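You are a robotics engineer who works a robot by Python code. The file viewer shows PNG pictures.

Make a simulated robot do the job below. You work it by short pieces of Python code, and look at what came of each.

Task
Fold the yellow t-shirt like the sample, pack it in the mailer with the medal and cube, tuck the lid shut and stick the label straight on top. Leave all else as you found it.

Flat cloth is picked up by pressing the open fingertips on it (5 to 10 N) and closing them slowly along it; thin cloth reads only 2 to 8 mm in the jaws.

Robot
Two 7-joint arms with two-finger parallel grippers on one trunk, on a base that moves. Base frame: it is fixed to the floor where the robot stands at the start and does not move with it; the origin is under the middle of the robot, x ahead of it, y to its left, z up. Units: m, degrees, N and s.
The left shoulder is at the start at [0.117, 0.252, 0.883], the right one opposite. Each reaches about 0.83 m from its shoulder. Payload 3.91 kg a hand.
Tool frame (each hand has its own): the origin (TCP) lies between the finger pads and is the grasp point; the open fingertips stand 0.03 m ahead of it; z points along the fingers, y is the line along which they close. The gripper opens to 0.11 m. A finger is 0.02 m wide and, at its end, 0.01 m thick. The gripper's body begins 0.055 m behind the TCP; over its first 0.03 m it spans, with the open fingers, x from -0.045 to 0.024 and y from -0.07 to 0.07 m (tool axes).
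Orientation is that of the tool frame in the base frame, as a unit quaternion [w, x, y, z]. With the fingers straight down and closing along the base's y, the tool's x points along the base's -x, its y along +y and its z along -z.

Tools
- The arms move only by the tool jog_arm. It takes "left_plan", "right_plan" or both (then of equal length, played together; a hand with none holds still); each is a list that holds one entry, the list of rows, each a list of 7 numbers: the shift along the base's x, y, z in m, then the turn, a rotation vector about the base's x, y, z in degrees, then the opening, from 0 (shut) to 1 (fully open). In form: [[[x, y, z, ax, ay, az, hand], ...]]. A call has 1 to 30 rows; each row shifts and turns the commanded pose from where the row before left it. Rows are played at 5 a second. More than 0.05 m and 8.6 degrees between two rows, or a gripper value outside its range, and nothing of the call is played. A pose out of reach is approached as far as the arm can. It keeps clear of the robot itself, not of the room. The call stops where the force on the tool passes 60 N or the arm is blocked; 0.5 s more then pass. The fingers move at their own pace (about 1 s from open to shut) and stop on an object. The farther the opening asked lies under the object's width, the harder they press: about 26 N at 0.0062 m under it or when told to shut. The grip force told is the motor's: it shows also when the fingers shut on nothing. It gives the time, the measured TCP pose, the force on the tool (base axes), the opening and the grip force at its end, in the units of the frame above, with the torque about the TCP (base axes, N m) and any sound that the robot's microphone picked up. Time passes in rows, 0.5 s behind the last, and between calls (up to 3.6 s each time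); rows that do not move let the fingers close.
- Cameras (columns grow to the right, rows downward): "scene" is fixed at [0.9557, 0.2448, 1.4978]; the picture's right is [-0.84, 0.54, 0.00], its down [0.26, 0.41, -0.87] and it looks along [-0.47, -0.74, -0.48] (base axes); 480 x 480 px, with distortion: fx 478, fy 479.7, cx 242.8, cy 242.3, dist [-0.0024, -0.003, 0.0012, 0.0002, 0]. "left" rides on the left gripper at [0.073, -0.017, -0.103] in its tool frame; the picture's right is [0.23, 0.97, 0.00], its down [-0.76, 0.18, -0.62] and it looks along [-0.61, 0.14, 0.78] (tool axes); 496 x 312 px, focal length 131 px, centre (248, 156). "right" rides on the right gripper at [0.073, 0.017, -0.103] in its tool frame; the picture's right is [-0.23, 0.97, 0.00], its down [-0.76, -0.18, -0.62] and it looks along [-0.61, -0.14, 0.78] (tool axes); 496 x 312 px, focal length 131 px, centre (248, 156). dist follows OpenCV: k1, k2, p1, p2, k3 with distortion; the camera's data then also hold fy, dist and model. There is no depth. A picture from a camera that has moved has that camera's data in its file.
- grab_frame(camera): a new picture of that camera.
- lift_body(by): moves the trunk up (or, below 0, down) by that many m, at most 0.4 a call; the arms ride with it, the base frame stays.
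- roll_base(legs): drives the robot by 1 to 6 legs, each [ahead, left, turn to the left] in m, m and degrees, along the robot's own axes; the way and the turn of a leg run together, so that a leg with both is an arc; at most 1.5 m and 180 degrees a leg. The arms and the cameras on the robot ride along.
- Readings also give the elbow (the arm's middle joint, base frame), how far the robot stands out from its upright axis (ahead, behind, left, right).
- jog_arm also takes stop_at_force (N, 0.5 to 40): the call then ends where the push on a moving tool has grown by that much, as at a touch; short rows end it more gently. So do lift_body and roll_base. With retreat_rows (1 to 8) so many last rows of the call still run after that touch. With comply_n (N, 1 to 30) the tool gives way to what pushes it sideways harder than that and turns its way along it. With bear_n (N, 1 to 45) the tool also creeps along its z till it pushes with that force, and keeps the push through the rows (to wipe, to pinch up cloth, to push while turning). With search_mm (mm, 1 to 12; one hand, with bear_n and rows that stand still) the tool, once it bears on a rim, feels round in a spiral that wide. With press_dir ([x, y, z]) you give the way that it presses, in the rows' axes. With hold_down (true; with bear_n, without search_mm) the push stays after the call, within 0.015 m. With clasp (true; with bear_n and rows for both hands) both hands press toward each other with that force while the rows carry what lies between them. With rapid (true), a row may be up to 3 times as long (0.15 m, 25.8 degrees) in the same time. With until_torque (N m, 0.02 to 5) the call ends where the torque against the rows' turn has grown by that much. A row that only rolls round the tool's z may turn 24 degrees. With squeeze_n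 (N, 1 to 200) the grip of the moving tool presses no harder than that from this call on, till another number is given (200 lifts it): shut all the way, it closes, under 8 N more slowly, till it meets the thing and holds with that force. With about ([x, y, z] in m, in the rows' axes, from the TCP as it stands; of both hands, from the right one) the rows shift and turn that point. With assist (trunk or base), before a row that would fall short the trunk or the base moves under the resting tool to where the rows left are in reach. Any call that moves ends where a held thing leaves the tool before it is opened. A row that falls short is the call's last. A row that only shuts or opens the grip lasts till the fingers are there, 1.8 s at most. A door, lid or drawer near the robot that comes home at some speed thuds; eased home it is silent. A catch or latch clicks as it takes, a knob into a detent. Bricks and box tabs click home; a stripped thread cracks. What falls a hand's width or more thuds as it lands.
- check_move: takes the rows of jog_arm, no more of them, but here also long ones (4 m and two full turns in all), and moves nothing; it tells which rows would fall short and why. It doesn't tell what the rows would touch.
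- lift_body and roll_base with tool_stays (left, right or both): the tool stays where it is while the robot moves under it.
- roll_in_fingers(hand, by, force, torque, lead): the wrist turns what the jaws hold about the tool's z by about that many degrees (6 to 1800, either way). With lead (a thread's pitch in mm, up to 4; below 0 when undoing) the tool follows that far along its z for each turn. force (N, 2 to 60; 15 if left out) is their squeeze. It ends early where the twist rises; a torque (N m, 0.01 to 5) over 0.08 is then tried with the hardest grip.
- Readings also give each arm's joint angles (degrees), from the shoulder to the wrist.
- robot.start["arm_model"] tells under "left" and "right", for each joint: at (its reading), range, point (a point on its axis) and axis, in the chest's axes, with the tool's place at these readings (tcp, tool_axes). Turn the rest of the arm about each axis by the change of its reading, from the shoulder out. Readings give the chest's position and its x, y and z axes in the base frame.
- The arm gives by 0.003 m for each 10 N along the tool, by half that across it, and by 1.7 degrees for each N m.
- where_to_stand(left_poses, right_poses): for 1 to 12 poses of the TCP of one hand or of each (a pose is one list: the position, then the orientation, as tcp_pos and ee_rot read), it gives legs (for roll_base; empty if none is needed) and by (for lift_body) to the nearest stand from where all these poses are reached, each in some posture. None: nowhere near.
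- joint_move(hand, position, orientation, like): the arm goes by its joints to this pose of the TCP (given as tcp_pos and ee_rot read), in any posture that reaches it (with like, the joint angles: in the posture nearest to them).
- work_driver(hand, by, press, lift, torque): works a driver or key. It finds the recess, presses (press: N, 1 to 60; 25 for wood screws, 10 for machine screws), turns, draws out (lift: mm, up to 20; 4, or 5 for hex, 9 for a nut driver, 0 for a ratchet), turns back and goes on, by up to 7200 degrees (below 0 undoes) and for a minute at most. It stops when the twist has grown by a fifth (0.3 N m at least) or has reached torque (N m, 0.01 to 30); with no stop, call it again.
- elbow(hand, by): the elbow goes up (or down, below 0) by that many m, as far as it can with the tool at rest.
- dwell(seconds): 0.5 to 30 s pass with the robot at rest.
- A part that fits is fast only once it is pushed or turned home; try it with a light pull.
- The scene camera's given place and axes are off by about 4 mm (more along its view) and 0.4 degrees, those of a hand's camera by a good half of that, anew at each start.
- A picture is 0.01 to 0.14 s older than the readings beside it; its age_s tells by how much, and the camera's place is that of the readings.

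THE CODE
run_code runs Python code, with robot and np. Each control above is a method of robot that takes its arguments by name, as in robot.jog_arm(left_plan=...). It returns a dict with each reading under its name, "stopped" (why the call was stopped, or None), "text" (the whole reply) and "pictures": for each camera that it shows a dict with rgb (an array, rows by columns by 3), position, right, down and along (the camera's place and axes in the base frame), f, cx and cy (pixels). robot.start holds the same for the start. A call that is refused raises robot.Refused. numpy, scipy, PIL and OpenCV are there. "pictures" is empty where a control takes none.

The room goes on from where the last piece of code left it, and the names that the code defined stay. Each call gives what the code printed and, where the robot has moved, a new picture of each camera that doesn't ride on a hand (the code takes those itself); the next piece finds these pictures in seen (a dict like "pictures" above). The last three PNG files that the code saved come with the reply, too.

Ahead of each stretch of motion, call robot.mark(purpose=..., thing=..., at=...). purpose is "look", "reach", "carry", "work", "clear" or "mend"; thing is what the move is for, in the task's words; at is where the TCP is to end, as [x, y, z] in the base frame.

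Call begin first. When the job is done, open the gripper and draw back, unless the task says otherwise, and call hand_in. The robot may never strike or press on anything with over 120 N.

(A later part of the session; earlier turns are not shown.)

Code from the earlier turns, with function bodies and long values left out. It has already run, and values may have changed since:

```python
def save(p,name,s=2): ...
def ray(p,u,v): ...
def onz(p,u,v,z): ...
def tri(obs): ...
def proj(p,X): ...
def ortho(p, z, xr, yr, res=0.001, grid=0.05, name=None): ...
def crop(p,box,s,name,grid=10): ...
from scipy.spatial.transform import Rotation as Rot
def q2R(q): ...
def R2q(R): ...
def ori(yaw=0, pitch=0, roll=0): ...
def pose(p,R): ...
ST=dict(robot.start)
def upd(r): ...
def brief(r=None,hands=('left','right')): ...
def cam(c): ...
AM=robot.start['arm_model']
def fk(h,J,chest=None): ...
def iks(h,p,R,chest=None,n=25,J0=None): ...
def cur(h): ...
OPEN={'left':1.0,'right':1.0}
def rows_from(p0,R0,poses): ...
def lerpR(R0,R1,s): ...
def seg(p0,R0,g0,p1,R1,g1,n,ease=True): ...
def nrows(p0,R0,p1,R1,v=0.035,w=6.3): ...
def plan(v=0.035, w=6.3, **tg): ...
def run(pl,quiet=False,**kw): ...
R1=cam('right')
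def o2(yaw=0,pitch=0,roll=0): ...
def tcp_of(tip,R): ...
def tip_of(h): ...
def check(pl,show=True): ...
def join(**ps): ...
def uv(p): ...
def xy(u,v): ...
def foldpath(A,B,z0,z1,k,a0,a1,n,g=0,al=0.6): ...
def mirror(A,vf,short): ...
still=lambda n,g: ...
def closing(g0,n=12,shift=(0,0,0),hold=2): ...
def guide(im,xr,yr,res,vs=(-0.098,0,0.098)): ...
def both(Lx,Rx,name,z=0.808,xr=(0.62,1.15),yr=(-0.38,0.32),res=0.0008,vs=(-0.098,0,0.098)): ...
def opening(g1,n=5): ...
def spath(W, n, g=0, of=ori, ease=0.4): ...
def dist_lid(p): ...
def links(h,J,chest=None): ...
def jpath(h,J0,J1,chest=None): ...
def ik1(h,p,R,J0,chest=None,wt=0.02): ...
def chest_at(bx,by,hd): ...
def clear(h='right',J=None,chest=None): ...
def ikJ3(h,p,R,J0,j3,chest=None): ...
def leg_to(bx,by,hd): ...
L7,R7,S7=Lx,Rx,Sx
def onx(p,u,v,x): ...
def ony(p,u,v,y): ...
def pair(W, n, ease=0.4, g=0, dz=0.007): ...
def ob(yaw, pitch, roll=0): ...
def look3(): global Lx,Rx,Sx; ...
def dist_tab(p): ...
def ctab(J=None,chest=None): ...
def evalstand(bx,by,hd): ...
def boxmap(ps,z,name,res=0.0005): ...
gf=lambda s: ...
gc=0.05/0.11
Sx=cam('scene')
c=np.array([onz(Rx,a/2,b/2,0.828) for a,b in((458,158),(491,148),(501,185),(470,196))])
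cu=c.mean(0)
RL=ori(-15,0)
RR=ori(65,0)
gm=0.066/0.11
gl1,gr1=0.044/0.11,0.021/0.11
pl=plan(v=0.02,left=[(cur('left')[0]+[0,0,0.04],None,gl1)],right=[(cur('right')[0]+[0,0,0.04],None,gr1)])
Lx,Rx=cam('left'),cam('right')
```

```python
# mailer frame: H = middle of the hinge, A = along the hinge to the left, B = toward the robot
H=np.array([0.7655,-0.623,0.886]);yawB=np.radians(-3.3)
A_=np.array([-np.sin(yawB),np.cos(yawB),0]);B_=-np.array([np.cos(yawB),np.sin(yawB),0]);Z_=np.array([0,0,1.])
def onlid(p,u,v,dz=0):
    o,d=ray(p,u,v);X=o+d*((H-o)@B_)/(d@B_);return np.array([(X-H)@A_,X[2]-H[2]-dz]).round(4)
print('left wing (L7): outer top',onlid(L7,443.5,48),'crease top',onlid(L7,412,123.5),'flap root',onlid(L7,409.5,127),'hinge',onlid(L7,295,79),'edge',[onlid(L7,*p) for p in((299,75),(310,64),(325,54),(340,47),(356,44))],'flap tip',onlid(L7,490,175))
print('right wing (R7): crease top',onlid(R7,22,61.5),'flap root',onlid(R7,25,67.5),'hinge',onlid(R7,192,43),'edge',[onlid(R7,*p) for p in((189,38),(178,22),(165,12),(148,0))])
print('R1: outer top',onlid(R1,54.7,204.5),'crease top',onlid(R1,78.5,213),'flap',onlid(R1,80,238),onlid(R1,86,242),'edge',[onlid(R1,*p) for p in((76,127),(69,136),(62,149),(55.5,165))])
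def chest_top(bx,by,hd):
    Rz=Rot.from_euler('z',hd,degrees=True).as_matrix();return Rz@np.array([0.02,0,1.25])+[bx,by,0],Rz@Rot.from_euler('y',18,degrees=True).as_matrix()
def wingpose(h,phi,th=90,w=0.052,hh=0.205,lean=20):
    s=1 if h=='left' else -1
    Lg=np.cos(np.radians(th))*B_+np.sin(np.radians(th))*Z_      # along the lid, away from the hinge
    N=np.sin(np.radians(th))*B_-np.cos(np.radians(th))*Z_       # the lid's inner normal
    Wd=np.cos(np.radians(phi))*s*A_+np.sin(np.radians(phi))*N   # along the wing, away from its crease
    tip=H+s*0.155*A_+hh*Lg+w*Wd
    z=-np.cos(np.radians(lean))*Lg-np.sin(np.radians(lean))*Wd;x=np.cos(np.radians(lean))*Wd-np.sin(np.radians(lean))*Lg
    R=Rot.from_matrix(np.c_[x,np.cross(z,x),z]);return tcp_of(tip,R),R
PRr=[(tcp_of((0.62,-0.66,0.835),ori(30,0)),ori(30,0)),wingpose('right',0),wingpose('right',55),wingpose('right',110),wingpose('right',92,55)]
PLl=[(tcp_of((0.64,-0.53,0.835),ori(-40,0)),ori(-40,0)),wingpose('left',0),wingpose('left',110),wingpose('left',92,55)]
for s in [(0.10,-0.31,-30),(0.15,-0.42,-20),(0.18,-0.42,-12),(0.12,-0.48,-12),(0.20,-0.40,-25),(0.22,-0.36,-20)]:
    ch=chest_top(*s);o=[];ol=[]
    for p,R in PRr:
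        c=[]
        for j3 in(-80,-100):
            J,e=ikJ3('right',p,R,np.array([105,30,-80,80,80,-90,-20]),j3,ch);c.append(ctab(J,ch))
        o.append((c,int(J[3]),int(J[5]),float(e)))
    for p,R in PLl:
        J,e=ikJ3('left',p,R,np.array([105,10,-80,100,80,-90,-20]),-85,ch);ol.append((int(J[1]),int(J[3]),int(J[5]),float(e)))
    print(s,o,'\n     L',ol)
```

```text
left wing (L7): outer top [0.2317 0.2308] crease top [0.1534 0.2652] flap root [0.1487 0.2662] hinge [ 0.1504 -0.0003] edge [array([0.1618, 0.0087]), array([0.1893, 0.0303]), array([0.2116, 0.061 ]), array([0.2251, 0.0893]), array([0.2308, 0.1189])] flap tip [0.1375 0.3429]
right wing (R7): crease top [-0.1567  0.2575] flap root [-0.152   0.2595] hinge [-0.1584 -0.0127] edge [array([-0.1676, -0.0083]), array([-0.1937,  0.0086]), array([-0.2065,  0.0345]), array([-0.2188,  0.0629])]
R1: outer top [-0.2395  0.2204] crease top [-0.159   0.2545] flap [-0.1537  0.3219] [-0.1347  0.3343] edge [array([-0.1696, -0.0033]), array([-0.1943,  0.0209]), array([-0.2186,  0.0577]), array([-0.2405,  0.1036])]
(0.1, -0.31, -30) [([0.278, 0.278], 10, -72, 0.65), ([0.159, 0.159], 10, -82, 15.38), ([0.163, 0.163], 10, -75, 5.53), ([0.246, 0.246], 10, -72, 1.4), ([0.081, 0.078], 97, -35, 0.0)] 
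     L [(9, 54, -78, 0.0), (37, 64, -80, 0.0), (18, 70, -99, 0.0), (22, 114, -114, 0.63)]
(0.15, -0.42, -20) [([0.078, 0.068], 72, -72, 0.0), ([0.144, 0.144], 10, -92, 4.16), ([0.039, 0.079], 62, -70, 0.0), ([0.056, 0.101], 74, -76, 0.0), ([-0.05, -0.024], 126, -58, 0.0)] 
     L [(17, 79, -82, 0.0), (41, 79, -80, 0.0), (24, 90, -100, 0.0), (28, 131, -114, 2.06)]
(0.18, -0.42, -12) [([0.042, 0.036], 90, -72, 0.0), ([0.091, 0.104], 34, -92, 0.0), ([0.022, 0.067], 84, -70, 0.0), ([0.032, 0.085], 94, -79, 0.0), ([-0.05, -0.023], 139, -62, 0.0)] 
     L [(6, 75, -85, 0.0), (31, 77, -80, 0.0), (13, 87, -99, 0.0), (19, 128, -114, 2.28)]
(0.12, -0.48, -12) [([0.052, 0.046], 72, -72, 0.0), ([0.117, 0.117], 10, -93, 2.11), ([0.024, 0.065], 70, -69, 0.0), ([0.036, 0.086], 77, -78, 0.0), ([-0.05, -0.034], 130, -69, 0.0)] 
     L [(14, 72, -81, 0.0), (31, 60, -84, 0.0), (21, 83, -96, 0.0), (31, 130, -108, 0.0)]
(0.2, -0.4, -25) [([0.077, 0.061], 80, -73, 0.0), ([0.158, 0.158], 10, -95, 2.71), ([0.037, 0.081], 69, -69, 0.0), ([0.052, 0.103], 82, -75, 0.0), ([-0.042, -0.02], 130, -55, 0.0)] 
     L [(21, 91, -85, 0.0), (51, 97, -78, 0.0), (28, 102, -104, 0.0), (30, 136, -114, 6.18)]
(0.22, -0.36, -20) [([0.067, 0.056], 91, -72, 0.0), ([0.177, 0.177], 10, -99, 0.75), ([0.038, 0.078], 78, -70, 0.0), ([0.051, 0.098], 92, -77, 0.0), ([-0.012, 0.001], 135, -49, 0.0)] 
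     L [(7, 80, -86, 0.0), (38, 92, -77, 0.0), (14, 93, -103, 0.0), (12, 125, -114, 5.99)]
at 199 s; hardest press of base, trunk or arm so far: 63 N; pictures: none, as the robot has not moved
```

```python
r=upd(robot.lift_body(by=0.16));brief(r);print(ST['chest position'],ST['chest axes'],ST['trunk travel left (down, up)'],ST['robot x, y, heading'])
pl=plan(left=[((0.70,0.16,1.05),ori(-35,0),gl1)],right=[((0.58,-0.15,1.05),ori(45,0),gr1)]);assert check(pl)
run(pl)
print(ctab(chest=chest_at(0.18,-0.39,-15)),ctab(chest=chest_at(0.18,-0.43,-15)),clear('left',chest=chest_at(0.18,-0.39,-15)),clear('right',chest=chest_at(0.18,-0.39,-15)))
```

```text
t 201.3 stopped: None
left [0.8586 0.2559 1.0324] z [-0.  0. -1.] y [0.26 0.97 0.  ] F [0.3, 0.7, -1.2] w 0.0487 gf 20.0 J [82.8, 33.3, -54.0, 40.1, 60.6, -97.3, 0.6] el [0.5562, 0.312, 1.199]
right [ 0.5647 -0.1906  1.035 ] z [-0.  0. -1.] y [-0.91  0.42  0.  ] F [-0.2, -0.2, -1.2] w 0.027 gf 25.4 J [82.4, 22.8, -76.2, 99.4, 77.3, -99.7, -5.7] el [0.3838, -0.437, 1.1799]
  > hardest press of base, trunk or arm so far: 63 N
  > stops so far: 2
[0.1561, -0.0116, 1.2601] [[0.9588, -0.2497, -0.1357], [0.252, 0.9677, -0.0004], [0.1314, -0.0339, 0.9907]] [-0.511, 0.003] [0.1721, -0.0159, -14.7]
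check 6 rows: every row is in reach
t 203.1 stopped: None
left [0.7    0.1599 1.0524] z [-0. -0. -1.] y [ 0.57  0.82 -0.  ] F [0.4, 0.7, -1.4] w 0.0487 gf 19.9 J [73.6, 48.7, -58.5, 97.5, 75.8, -104.2, 22.4] el [0.5143, 0.396, 1.1738]
right [ 0.5792 -0.15    1.0511] z [ 0. -0. -1.] y [-0.71  0.71 -0.01] F [0.0, -0.2, -1.1] w 0.027 gf 25.0 J [84.9, 15.5, -76.5, 94.0, 77.7, -100.7, 16.3] el [0.407, -0.4009, 1.191]
  > left joints allow a turn about the tool's z of: [190.0, -150.0]
  > right joints allow a turn about the tool's z of: [160.0, -190.0]
  > hardest press of base, trunk or arm so far: 63 N
  > stops so far: 2
0.127 0.089 (np.float64(0.137), array([ 0.7091, -0.2174,  1.053 ])) (np.float64(0.12), array([ 0.5865, -0.5259,  1.0519]))
at 203 s; hardest press of base, trunk or arm so far: 63 N; pictures: scene
```

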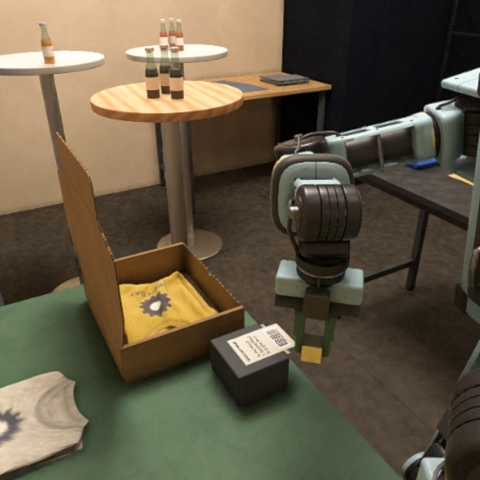

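```python
look3()
```

```text
at 203 s; hardest press of base, trunk or arm so far: 63 N; pictures: a.png, b.png, c.png
```

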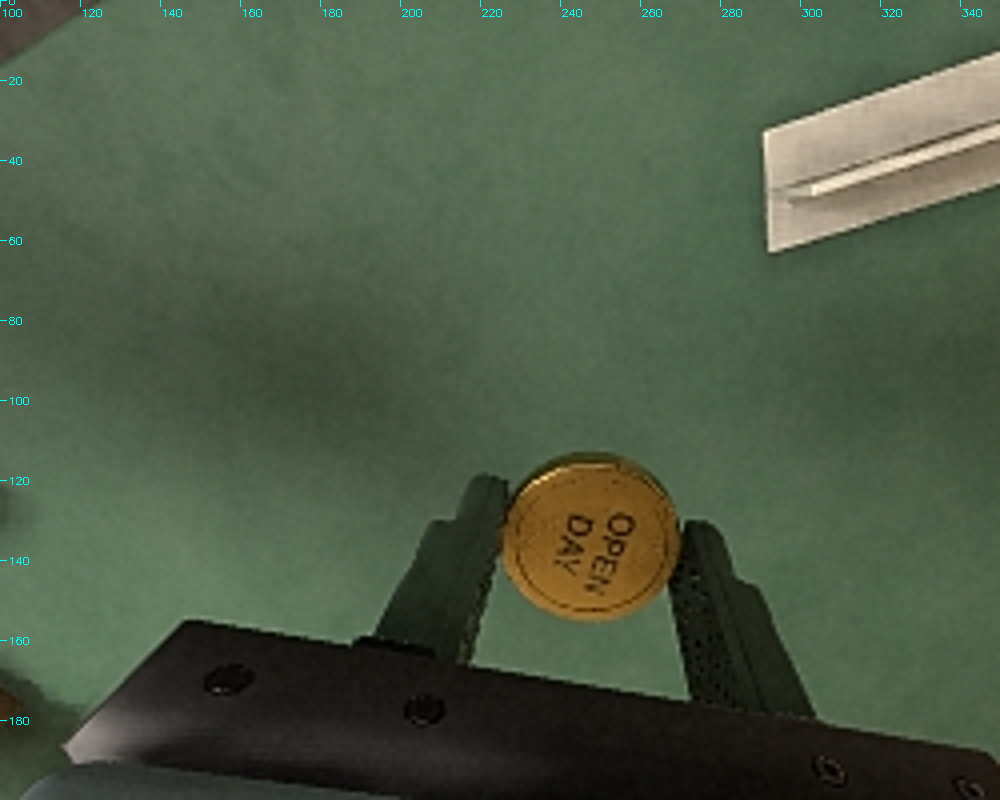

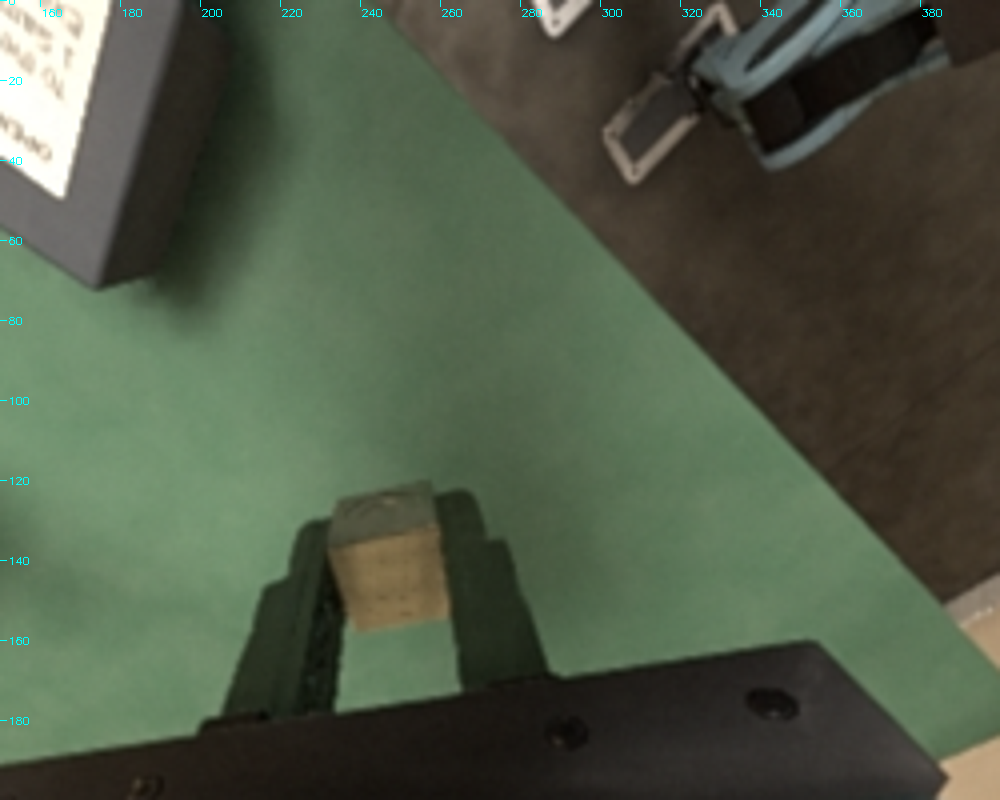

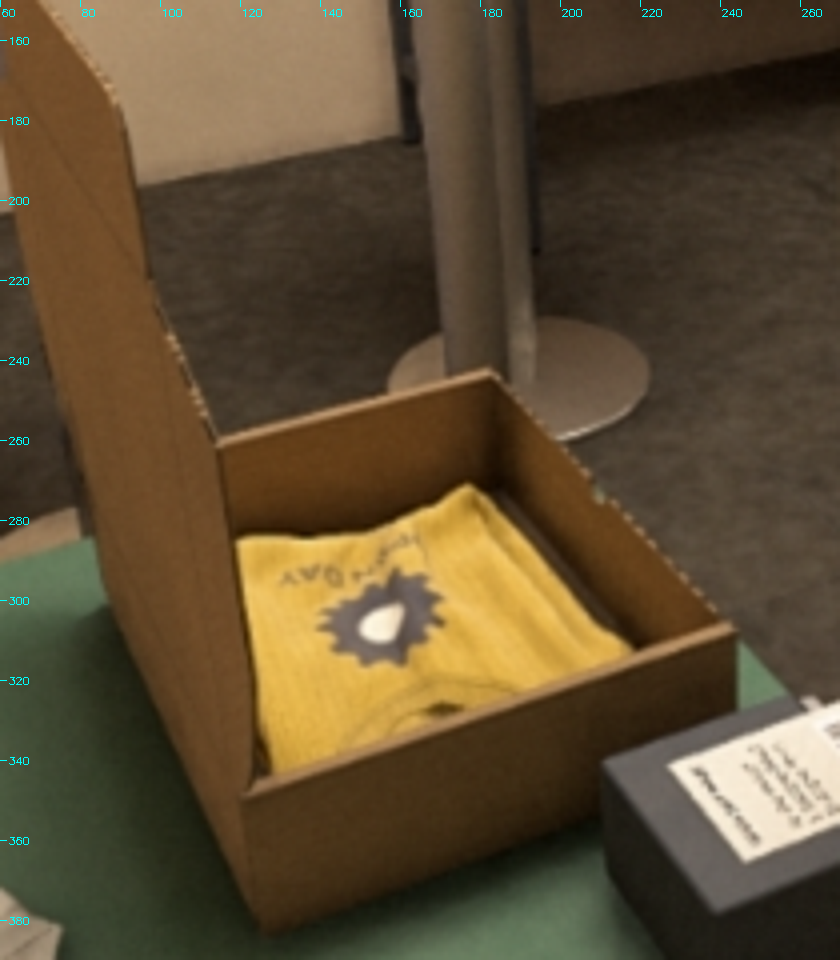

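```python
save(Sx,'a.png',2);save(Rx,'b.png',2);save(Lx,'c.png',2)
print(ST['text'])
print(AM['right']['range'],AM['left']['range'])
```

```text
time: 203.1
left_tcp_pos: [0.7, 0.1599, 1.0524]
left_ee_rot: [-0.001, 0.3, 0.954, -0.002]
left_wrist_force: [0.4, 0.7, -1.4]
left_torque: [-0.09, 0.05, -0.05]
left_grip_width: 0.0487
left_grasp_force: 19.9
left_joint angles: [73.6, 48.7, -58.5, 97.5, 75.8, -104.2, 22.4]
left_elbow: [0.5143, 0.396, 1.1738]
right_tcp_pos: [0.5792, -0.15, 1.0511]
right_ee_rot: [0.001, -0.383, 0.924, -0.003]
right_wrist_force: [0.0, -0.2, -1.1]
right_torque: [0.01, -0.02, -0.02]
right_grip_width: 0.027
right_grasp_force: 25.0
right_joint angles: [84.9, 15.5, -76.5, 94.0, 77.7, -100.7, 16.3]
right_elbow: [0.407, -0.4009, 1.191]
left joints allow a turn about the tool's z of: [190.0, -150.0]
right joints allow a turn about the tool's z of: [160.0, -190.0]
trunk travel left (down, up): [-0.511, 0.003]
robot x, y, heading: [0.172, -0.0159, -14.7]
stands out: [0.52, 0.28, 0.56, 0.38]
chest position: [0.1552, -0.0118, 1.2604]
chest axes: [[0.9588, -0.2497, -0.1352], [0.252, 0.9677, 0.0], [0.1308, -0.034, 0.9908]]
hardest press of base, trunk or arm so far: 63 N
stops so far: 2
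[[-66.0, 170.0], [-23.0, 147.0], [-147.0, 147.0], [2.0, 144.0], [-164.0, 164.0], [-115.0, 115.0], [-172.0, 172.0]] [[-66.0, 170.0], [-23.0, 147.0], [-147.0, 147.0], [2.0, 144.0], [-164.0, 164.0], [-115.0, 115.0], [-172.0, 172.0]]
at 203 s; hardest press of base, trunk or arm so far: 63 N; pictures: a.png, b.png, c.png
```

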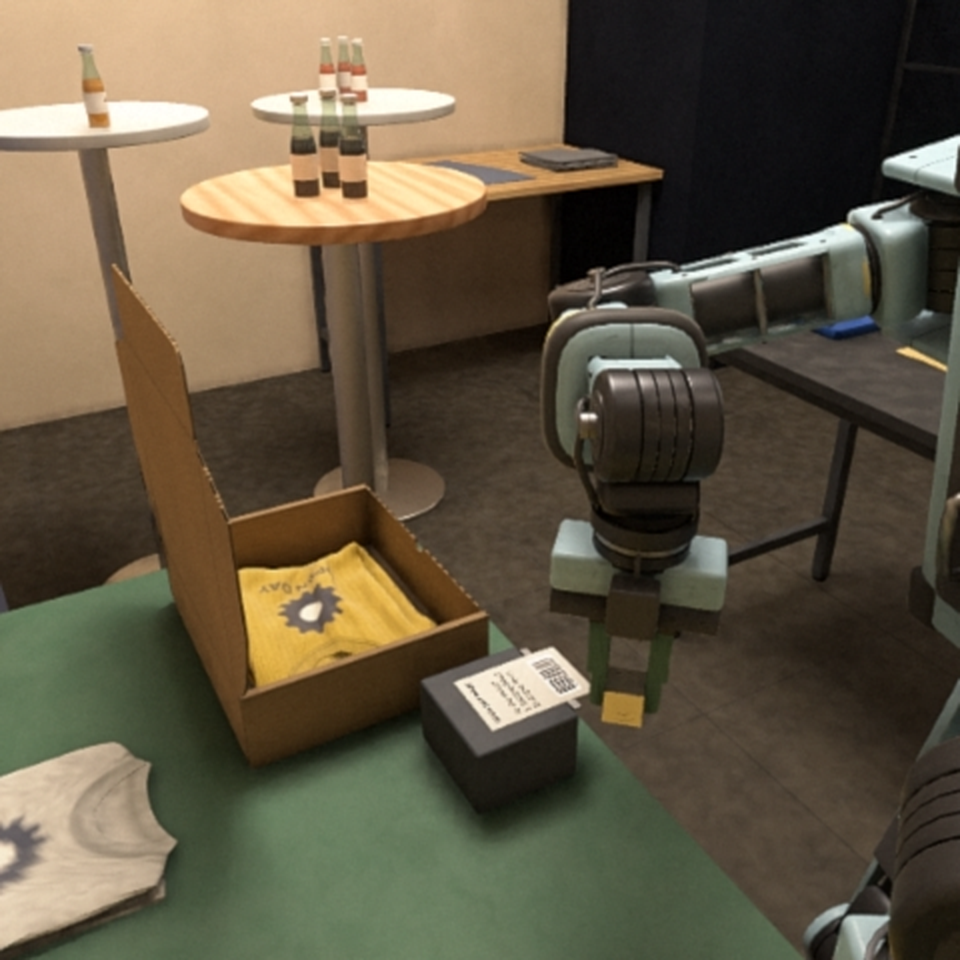

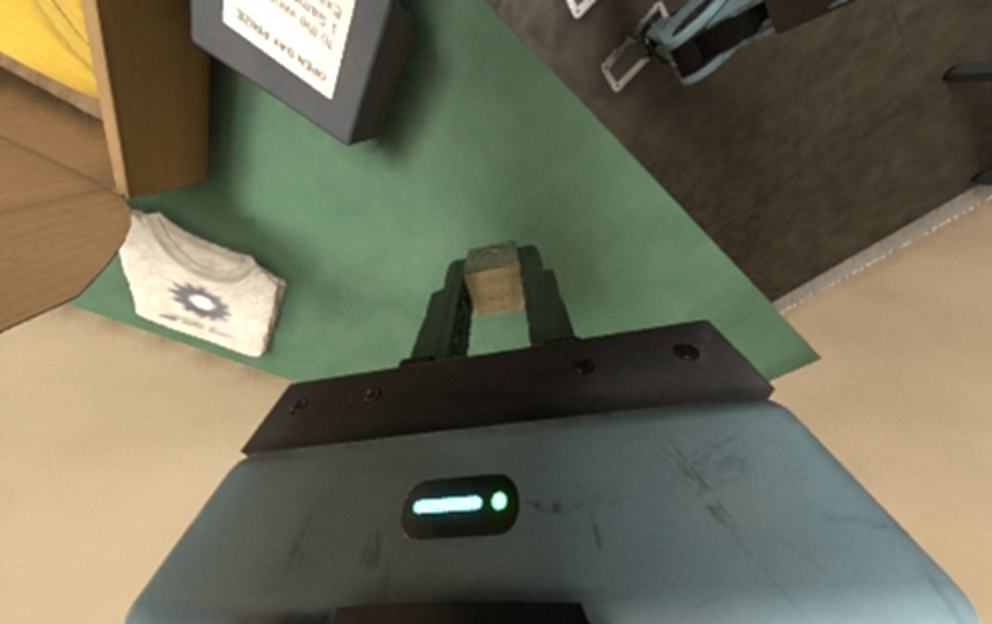

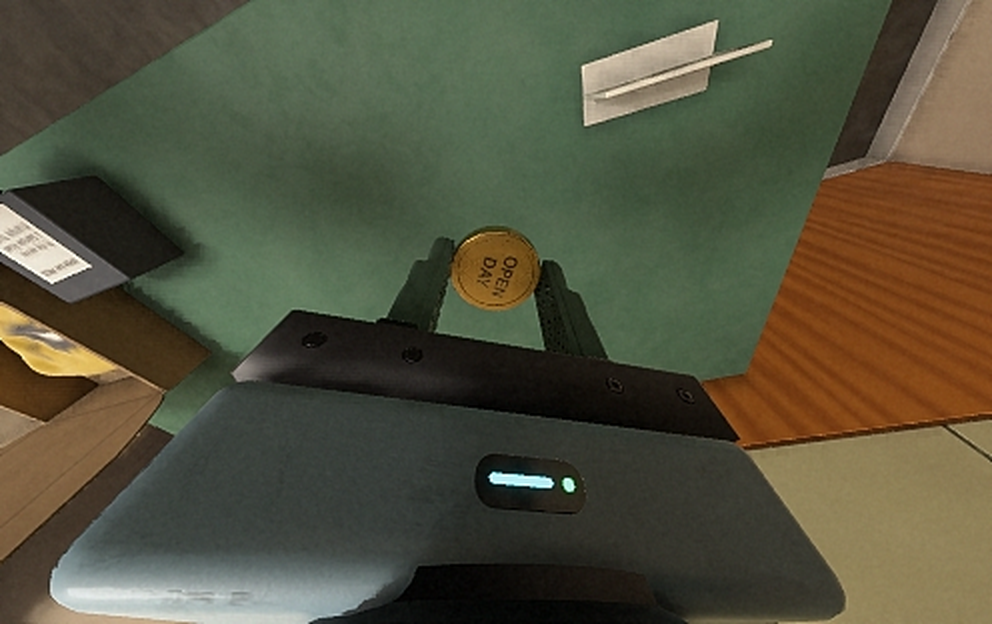

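```python
def evalstand(bx,by,hd,j3r=(-76,-55)):
    ch=chest_at(bx,by,hd);out=[]
    JR=np.array(ST['right_joint angles']);JL=np.array(ST['left_joint angles'])
    out.append(('ride',ctab(JR,ch)))
    for j3 in j3r:
        J=JR.copy();o=[]
        for nm,(p,R) in [('cube',(np.array([0.62,-0.68,0.87]),ori(30,0))),('w0',wingpose('right',0)),('w60',wingpose('right',60)),('w120',wingpose('right',120))]:
            J,e=ikJ3('right',p,R,J,j3,ch);o.append((nm,float(e),ctab(J,ch),int(J[3]),int(J[5])))
        out.append((j3,o))
    J=JL.copy();o=[]
    for nm,(p,R) in [('medal',(np.array([0.63,-0.55,0.86]),ori(-50,0))),('w0',wingpose('left',0)),('w60',wingpose('left',60)),('w120',wingpose('left',120))]:
        J,e=ik1('left',p,R,J,ch);o.append((nm,round(float(e),2),int(J[2]),int(J[3]),int(J[5])))
    out.append(('L',o))
    return out
for s in [(0.18,-0.39,-15),(0.24,-0.39,-15),(0.24,-0.43,-15),(0.24,-0.39,-25),(0.22,-0.45,-5),(0.28,-0.42,-10)]:
    print(s)
    for o in evalstand(*s): print('   ',o)
```

```text
(0.18, -0.39, -15)
    ('ride', 0.127)
    (-76, [('cube', 0.0, 0.073, 75, -83), ('w0', 3.85, 0.163, 10, -95), ('w60', 6.56, 0.198, 2, -87), ('w120', 8.65, 0.259, 2, -86)])
    (-55, [('cube', 0.0, 0.116, 75, -94), ('w0', 3.85, 0.163, 10, -97), ('w60', 6.56, 0.198, 2, -87), ('w120', 8.64, 0.259, 2, -86)])
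    ('L', [('medal', 0.0, -76, 56, -84), ('w0', 0.0, -56, 65, -95), ('w60', 0.0, -52, 91, -103), ('w120', 0.0, -59, 68, -114)])
(0.24, -0.39, -15)
    ('ride', 0.146)
    (-76, [('cube', 0.0, 0.044, 92, -84), ('w0', 0.0, 0.12, 30, -98), ('w60', 0.0, 0.024, 86, -80), ('w120', 0.0, 0.047, 94, -95)])
    (-55, [('cube', 0.0, 0.096, 92, -96), ('w0', 0.0, 0.118, 30, -104), ('w60', 0.0, -0.007, 86, -90), ('w120', 0.0, 0.045, 94, -106)])
    ('L', [('medal', 0.0, -78, 70, -88), ('w0', 0.0, -54, 84, -97), ('w60', 0.0, -51, 104, -109), ('w120', 0.0, -70, 83, -114)])
(0.24, -0.43, -15)
    ('ride', 0.109)
    (-76, [('cube', 0.0, 0.034, 92, -86), ('w0', 0.0, 0.074, 42, -96), ('w60', 0.0, 0.019, 90, -80), ('w120', 0.0, 0.035, 95, -97)])
    (-55, [('cube', 0.0, 0.092, 92, -98), ('w0', 0.0, 0.068, 42, -103), ('w60', 0.0, -0.032, 90, -91), ('w120', 0.0, 0.032, 95, -109)])
    ('L', [('medal', 0.0, -77, 80, -90), ('w0', 0.0, -52, 88, -97), ('w60', 0.0, -49, 109, -109), ('w120', 0.0, -71, 91, -114)])
(0.24, -0.39, -25)
    ('ride', 0.092)
    (-76, [('cube', 0.0, 0.079, 80, -86), ('w0', 2.92, 0.171, 10, -97), ('w60', 7.54, 0.204, 2, -89), ('w120', 10.0, 0.268, 2, -87)])
    (-55, [('cube', 0.0, 0.136, 80, -98), ('w0', 2.92, 0.171, 10, -99), ('w60', 7.54, 0.204, 2, -89), ('w120', 10.0, 0.267, 2, -87)])
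    ('L', [('medal', 0.0, -75, 82, -90), ('w0', 0.0, -49, 96, -97), ('w60', 0.0, -48, 114, -111), ('w120', 0.0, -74, 94, -114)])
(0.22, -0.45, -5)
    ('ride', 0.145)
    (-76, [('cube', 0.0, 0.012, 98, -84), ('w0', 0.0, 0.038, 59, -94), ('w60', 0.0, 0.021, 98, -79), ('w120', 0.0, 0.028, 101, -98)])
    (-55, [('cube', 0.0, 0.058, 98, -96), ('w0', 0.0, 0.02, 59, -102), ('w60', 0.0, -0.025, 98, -89), ('w120', 0.0, 0.013, 101, -110)])
    ('L', [('medal', 0.0, -79, 69, -87), ('w0', 0.0, -56, 70, -97), ('w60', 0.0, -51, 96, -105), ('w120', 0.0, -65, 79, -114)])
(0.28, -0.42, -10)
    ('ride', 0.165)
    (-76, [('cube', 0.0, 0.014, 107, -85), ('w0', 0.0, 0.035, 68, -94), ('w60', 0.0, 0.022, 104, -79), ('w120', 0.0, 0.028, 110, -98)])
    (-55, [('cube', 0.0, 0.067, 107, -97), ('w0', 0.0, 0.015, 68, -103), ('w60', 0.0, -0.023, 104, -88), ('w120', 0.0, 0.013, 110, -111)])
    ('L', [('medal', 0.0, -80, 80, -91), ('w0', 0.0, -53, 92, -98), ('w60', 0.0, -51, 111, -112), ('w120', 0.0, -74, 91, -114)])
at 203 s; hardest press of base, trunk or arm so far: 63 N; pictures: none, as the robot has not moved
```

```python
print([p.round(3) for p in fk('right',ST['right_joint angles'])[2]])
import itertools,time
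t0=time.time();res=[]
for bx,by,hd in itertools.product((0.24,0.28,0.32),(-0.27,-0.32,-0.37),(-10,-20,-30)):
    ch=chest_at(bx,by,hd);JR=np.array(ST['right_joint angles']);JL=np.array(ST['left_joint angles'])
    cs=[];es=[];j4=[]
    for j3 in (-85,-65):
        J=JR.copy();c_=[]
        for nm,(p,R) in [('cube',(np.array([0.62,-0.68,0.87]),ori(30,0))),('w0',wingpose('right',0)),('w60',wingpose('right',60)),('w120',wingpose('right',120))]:
            J,e=ikJ3('right',p,R,JR,j3,ch);c_.append(ctab(J,ch));es.append(float(e));j4.append(int(J[3]))
        cs.append(c_)
    J=JL.copy();el=[];j4l=[]
    for nm,(p,R) in [('medal',(np.array([0.63,-0.55,0.86]),ori(-50,0))),('w0',wingpose('left',0)),('w60',wingpose('left',60)),('w120',wingpose('left',120))]:
        J,e=ik1('left',p,R,J,ch);el.append(round(float(e),1));j4l.append(int(J[3]))
    print((bx,by,hd),'err',max(es),'j4',j4[:4],'ctab',cs,'L',max(el),j4l)
print(time.time()-t0)
```

```text
[array([ 0.129, -0.193,  1.258]), array([ 0.111, -0.261,  1.258]), array([ 0.195, -0.31 ,  1.236]), array([ 0.407, -0.401,  1.191]), array([ 0.48 , -0.329,  1.203]), array([ 0.578, -0.149,  1.242]), array([ 0.578, -0.149,  1.187])]
(0.24, -0.27, -10) err 2.58 j4 [90, 10, 74, 91] ctab [[0.094, 0.211, 0.098, 0.11], [0.104, 0.211, 0.084, 0.097]] L 4.0 [42, 57, 77, 42]
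(0.24, -0.27, -20) err 6.07 j4 [78, 10, 58, 78] ctab [[0.125, 0.206, 0.129, 0.137], [0.145, 0.206, 0.119, 0.127]] L 0.0 [31, 73, 88, 55]
(0.24, -0.27, -30) err 9.73 j4 [64, 10, 33, 62] ctab [[0.168, 0.193, 0.18, 0.177], [0.191, 0.193, 0.177, 0.172]] L 0.0 [53, 86, 99, 70]
(0.24, -0.32, -10) err 0.25 j4 [94, 10, 83, 95] ctab [[0.059, 0.198, 0.063, 0.082], [0.073, 0.198, 0.041, 0.063]] L 0.1 [38, 67, 87, 57]
(0.24, -0.32, -20) err 3.82 j4 [83, 10, 69, 83] ctab [[0.088, 0.194, 0.086, 0.104], [0.114, 0.194, 0.069, 0.09]] L 0.0 [56, 81, 98, 71]
(0.24, -0.32, -30) err 7.52 j4 [70, 10, 50, 69] ctab [[0.129, 0.193, 0.129, 0.139], [0.158, 0.193, 0.12, 0.131]] L 0.0 [70, 94, 108, 84]
(0.24, -0.37, -10) err 0.0 j4 [97, 40, 90, 99] ctab [[0.032, 0.108, 0.043, 0.063], [0.054, 0.1, 0.009, 0.036]] L 0.0 [58, 75, 96, 72]
(0.24, -0.37, -20) err 1.8 j4 [86, 10, 77, 87] ctab [[0.058, 0.178, 0.056, 0.08], [0.092, 0.178, 0.027, 0.06]] L 0.0 [71, 88, 106, 84]
(0.24, -0.37, -30) err 5.51 j4 [73, 10, 61, 73] ctab [[0.096, 0.178, 0.086, 0.108], [0.133, 0.178, 0.069, 0.096]] L 0.0 [83, 100, 116, 95]
(0.28, -0.27, -10) err 0.0 j4 [99, 19, 84, 100] ctab [[0.079, 0.201, 0.086, 0.098], [0.086, 0.2, 0.071, 0.082]] L 3.1 [47, 70, 85, 50]
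(0.28, -0.27, -20) err 3.29 j4 [89, 10, 71, 89] ctab [[0.105, 0.213, 0.108, 0.119], [0.125, 0.213, 0.095, 0.106]] L 0.0 [44, 83, 95, 64]
(0.28, -0.27, -30) err 6.94 j4 [76, 10, 53, 76] ctab [[0.142, 0.204, 0.147, 0.151], [0.169, 0.204, 0.139, 0.143]] L 0.0 [60, 95, 105, 77]
(0.28, -0.32, -10) err 0.0 j4 [103, 46, 92, 105] ctab [[0.045, 0.119, 0.054, 0.072], [0.056, 0.111, 0.031, 0.049]] L 0.0 [51, 79, 95, 67]
(0.28, -0.32, -20) err 0.92 j4 [93, 10, 80, 94] ctab [[0.069, 0.2, 0.071, 0.089], [0.096, 0.2, 0.048, 0.07]] L 0.0 [64, 91, 105, 79]
(0.28, -0.32, -30) err 4.62 j4 [81, 10, 65, 81] ctab [[0.104, 0.199, 0.101, 0.116], [0.14, 0.199, 0.086, 0.104]] L 0.0 [76, 103, 114, 90]
(0.28, -0.37, -10) err 0.0 j4 [106, 59, 99, 108] ctab [[0.019, 0.075, 0.04, 0.056], [0.04, 0.059, 0.006, 0.025]] L 0.0 [68, 86, 104, 81]
(0.28, -0.37, -20) err 0.0 j4 [96, 34, 88, 97] ctab [[0.041, 0.125, 0.047, 0.068], [0.078, 0.119, 0.01, 0.042]] L 0.0 [78, 98, 113, 91]
(0.28, -0.37, -30) err 2.51 j4 [85, 10, 74, 85] ctab [[0.073, 0.184, 0.066, 0.088], [0.118, 0.184, 0.04, 0.071]] L 0.0 [88, 109, 122, 101]
(0.32, -0.27, -10) err 0.0 j4 [107, 47, 93, 109] ctab [[0.068, 0.143, 0.078, 0.089], [0.073, 0.137, 0.065, 0.073]] L 2.5 [53, 81, 93, 60]
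(0.32, -0.27, -20) err 0.57 j4 [98, 10, 81, 99] ctab [[0.09, 0.219, 0.095, 0.106], [0.108, 0.219, 0.079, 0.09]] L 0.0 [53, 92, 102, 71]
(0.32, -0.27, -30) err 4.2 j4 [87, 10, 67, 87] ctab [[0.123, 0.216, 0.125, 0.132], [0.152, 0.216, 0.113, 0.121]] L 0.0 [66, 103, 111, 82]
(0.32, -0.32, -10) err 0.0 j4 [111, 62, 101, 114] ctab [[0.034, 0.092, 0.049, 0.065], [0.042, 0.079, 0.029, 0.041]] L 0.0 [60, 89, 102, 75]
(0.32, -0.32, -20) err 0.0 j4 [102, 41, 90, 103] ctab [[0.055, 0.135, 0.061, 0.078], [0.081, 0.129, 0.035, 0.055]] L 0.0 [70, 100, 111, 85]
(0.32, -0.32, -30) err 1.76 j4 [92, 10, 77, 92] ctab [[0.086, 0.205, 0.084, 0.099], [0.124, 0.205, 0.064, 0.083]] L 0.0 [81, 111, 120, 95]
(0.32, -0.37, -10) err 0.0 j4 [114, 72, 108, 117] ctab [[0.01, 0.058, 0.039, 0.052], [0.028, 0.036, 0.01, 0.019]] L 0.0 [75, 96, 111, 88]
(0.32, -0.37, -20) err 0.0 j4 [105, 55, 97, 107] ctab [[0.027, 0.085, 0.042, 0.06], [0.066, 0.07, 0.002, 0.028]] L 0.0 [84, 107, 119, 97]
(0.32, -0.37, -30) err 0.0 j4 [95, 25, 85, 96] ctab [[0.056, 0.155, 0.054, 0.075], [0.107, 0.152, 0.021, 0.052]] L 0.0 [93, 117, 128, 106]
8.075429201126099
at 203 s; hardest press of base, trunk or arm so far: 63 N; pictures: none, as the robot has not moved
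```

```python
SB=(0.30,-0.31,-18)
def back(p,sb=SB):
    x,y,h=ST['robot x, y, heading'];Rz=Rot.from_euler('z',h-sb[2],degrees=True).as_matrix()
    return Rz@(np.array(p)-[sb[0],sb[1],0])+[x,y,0]
pR=back([0.61,-0.64,1.04]);pL=back([0.63,-0.37,1.04]);print(pR,pL)
ch=chest_at(*SB)
for j3 in(-90,-76,-60):
    J,e=ikJ3('right',np.array([0.61,-0.64,1.04]),ori(42,0),np.array(ST['right_joint angles']),j3,ch);print(j3,J.round(),e,ctab(J,ch),clear('right',J,ch)[0],fk('right',J,ch)[2][3].round(3))
    J,e=ikJ3('right',np.array([0.61,-0.70,0.857]),ori(42,0),np.array(ST['right_joint angles']),j3,ch);print('  low',J.round(),e,ctab(J,ch),clear('right',J,ch)[0],fk('right',J,ch)[2][3].round(3))
J,e=ik1('left',np.array([0.63,-0.37,1.04]),ori(-50,0),np.array(ST['left_joint angles']),ch);print(J.round(),e,clear('left',J,ch)[0])
J,e=ik1('left',np.array([0.63,-0.53,0.857]),ori(-55,0),J,ch);print(J.round(),e,clear('left',J,ch)[0])
pl=plan(left=[(pL,ori(-47,0),gl1)],right=[(pR,ori(45,0),gr1)]);check(pl)
```

```text
[ 0.5005 -0.3275  1.04  ] [ 0.5049 -0.0568  1.04  ]
-90 [ 94.  49. -90. 115.  86. -88.   5.] 0.0 0.071 0.091 [ 0.38  -0.846  1.241]
  low [ 71.  50. -90.  98.  69. -73.  -8.] 0.0 0.054 0.088 [ 0.354 -0.839  1.149]
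-76 [ 82.  48. -76. 115.  82. -96.   5.] 0.0 0.058 0.091 [ 0.378 -0.842  1.2  ]
  low [ 61.  49. -76.  98.  64. -79. -11.] 0.0 0.061 0.088 [ 0.34  -0.832  1.118]
-60 [  70.   45.  -60.  115.   76. -106.    3.] 0.0 0.068 0.091 [ 0.378 -0.828  1.151]
  low [ 49.  46. -60.  98.  58. -87. -15.] 0.0 0.087 0.088 [ 0.326 -0.815  1.08 ]
[  72.   19.  -68.  116.   73. -111.   57.] 0.0005857736486226017 0.095
[ 65.  -7. -84.  68.  56. -86.  38.] 0.0011950383336227976 0.073
check 9 rows: every row is in reach
at 203 s; hardest press of base, trunk or arm so far: 63 N; pictures: scene
```

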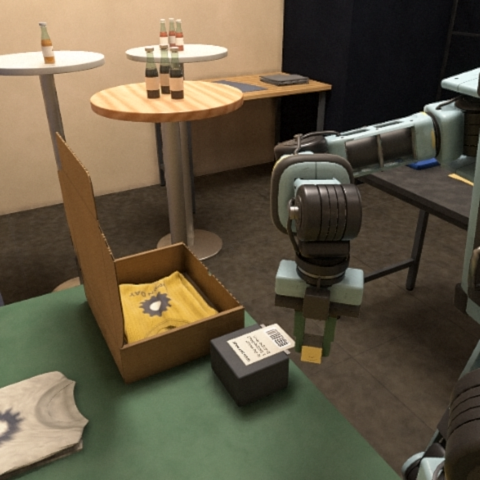

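```python
robot.mark(purpose='carry',thing='medal and cube',at=[0.61,-0.70,0.857])
r=run(pl)
LabR=cam('right');LabL=cam('left')
save(LabR,'a.png',2);save(LabL,'b.png',2)
ortho(LabR,0.865,(0.42,0.66),(-0.47,-0.23),0.0003,0.02,'c.png')
ch=chest_at(*SB);print(ctab(None,ch),clear('right',None,ch),clear('left',None,ch),ST['chest position'],ST['stands out'])
```

```text
t 205.4 stopped: None
left [ 0.5046 -0.0569  1.0406] z [ 0.01 -0.01 -1.  ] y [ 0.73  0.68 -0.  ] F [0.0, 0.8, -1.4] w 0.0487 gf 20.1 J [84.0, 22.1, -80.4, 116.5, 79.8, -99.2, 59.8] el [0.564, 0.2432, 1.185]
right [ 0.5003 -0.3278  1.0405] z [-0.  0. -1.] y [-0.71  0.71  0.  ] F [-0.2, 0.0, -1.1] w 0.027 gf 25.1 J [79.7, 48.0, -72.3, 114.8, 80.8, -98.6, 4.5] el [0.2809, -0.541, 1.1901]
  > left joints allow a turn about the tool's z of: [230.0, -110.0]
  > right joints allow a turn about the tool's z of: [170.0, -170.0]
  > hardest press of base, trunk or arm so far: 63 N
  > stops so far: 2
0.058 (np.float64(0.092), array([ 0.6097, -0.64  ,  1.0409])) (np.float64(0.096), array([ 0.6295, -0.3704,  1.0409])) [0.1557, -0.0119, 1.2601] [0.46, 0.28, 0.41, 0.55]
at 205 s; hardest press of base, trunk or arm so far: 63 N; pictures: scene, a.png, b.png, c.png
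```

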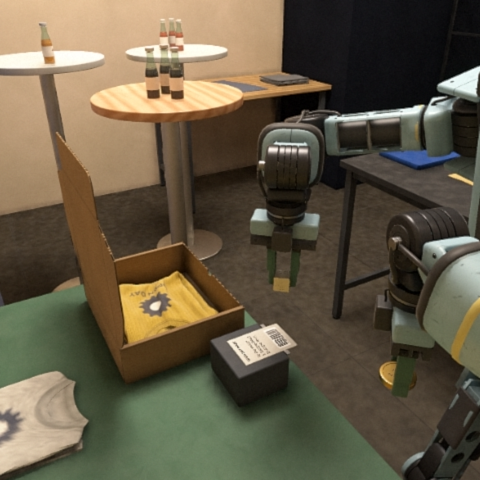

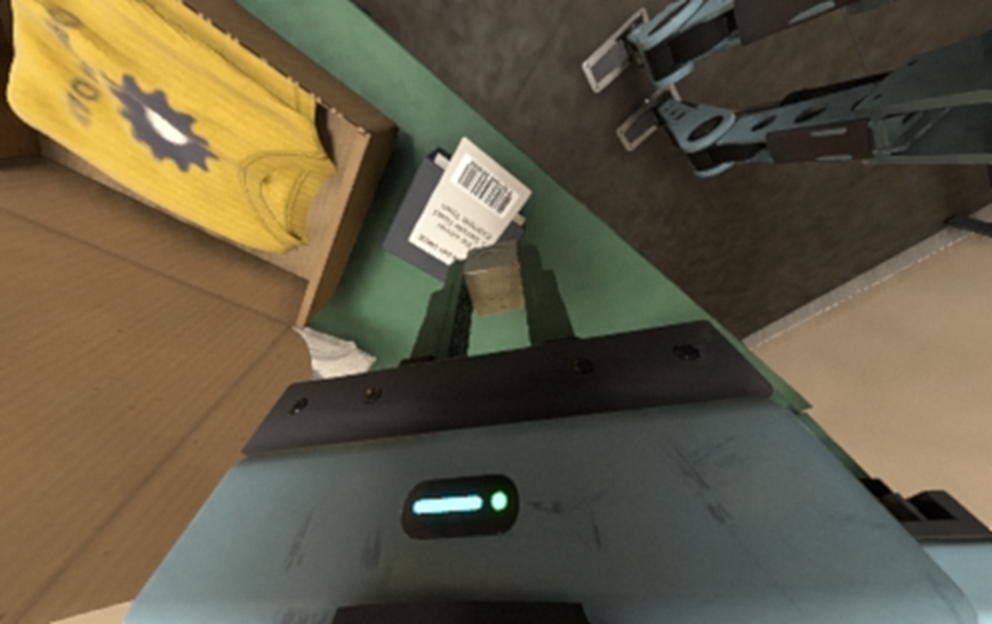

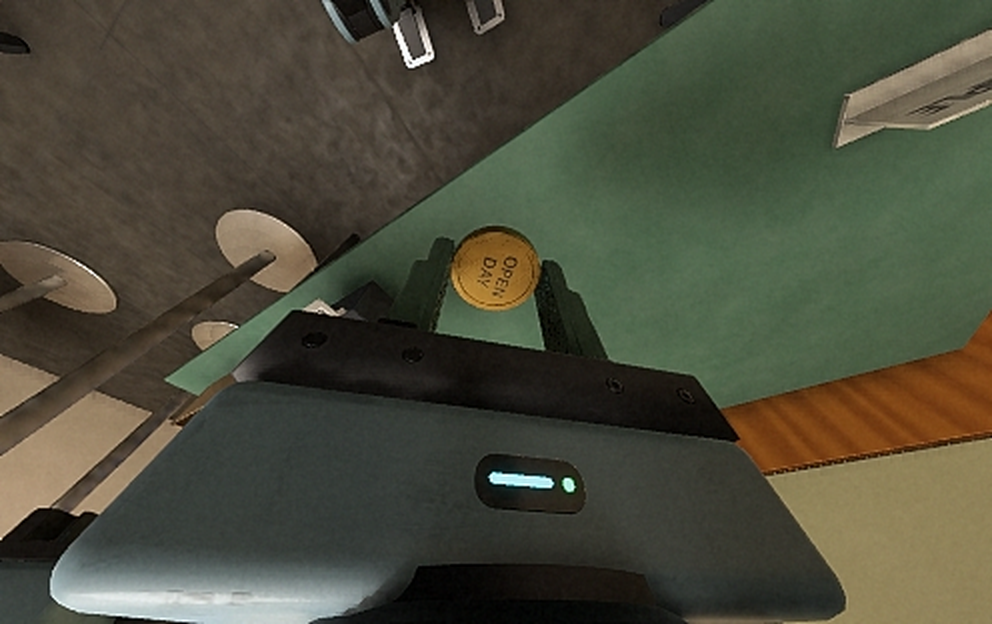

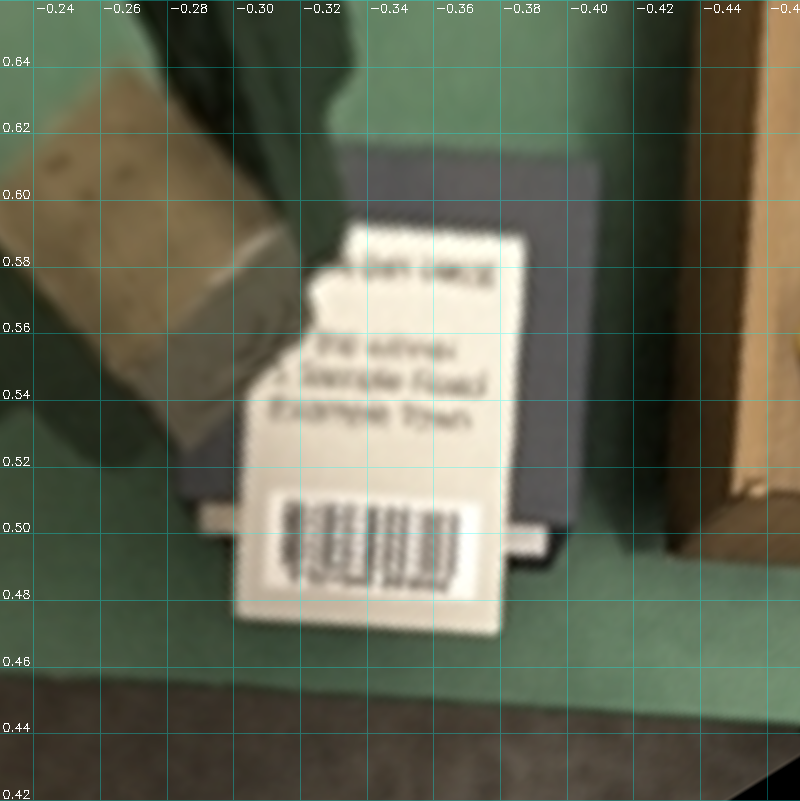

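```python
robot.mark(purpose='carry',thing='medal and cube',at=[0.61,-0.64,1.04])
r=upd(robot.roll_base(legs=[leg_to(*SB)]));brief(r)
print(ST['robot x, y, heading'],ST['chest position'],ctab(),clear('right'),clear('left'))
Lx,Rx,Sx=cam('left'),cam('right'),cam('scene')
save(Lx,'a.png',2);save(Rx,'b.png',2);save(Sx,'c.png',2)
```

```text
t 208.2 stopped: None
left [ 0.6273 -0.3648  1.0404] z [ 0.01 -0.01 -1.  ] y [0.77 0.64 0.  ] F [0.6, 0.9, -1.4] w 0.0487 gf 19.7 J [83.9, 22.1, -80.4, 116.4, 79.8, -99.3, 59.8] el [0.705, -0.07, 1.1848]
right [ 0.607  -0.6346  1.041 ] z [-0.  0. -1.] y [-0.67  0.75  0.  ] F [-0.1, 0.0, -1.3] w 0.027 gf 25.1 J [79.7, 47.9, -72.3, 114.7, 80.8, -98.6, 4.6] el [0.376, -0.8349, 1.1898]
  > hardest press of base, trunk or arm so far: 63 N
  > stops so far: 2
[0.2947, -0.3075, -17.9] [0.2813, -0.2993, 1.2598] 0.063 (np.float64(0.095), array([ 0.6071, -0.6347,  1.0412])) (np.float64(0.1), array([ 0.6271, -0.3651,  1.0403]))
at 208 s; hardest press of base, trunk or arm so far: 63 N; pictures: scene, a.png, b.png, c.png
```

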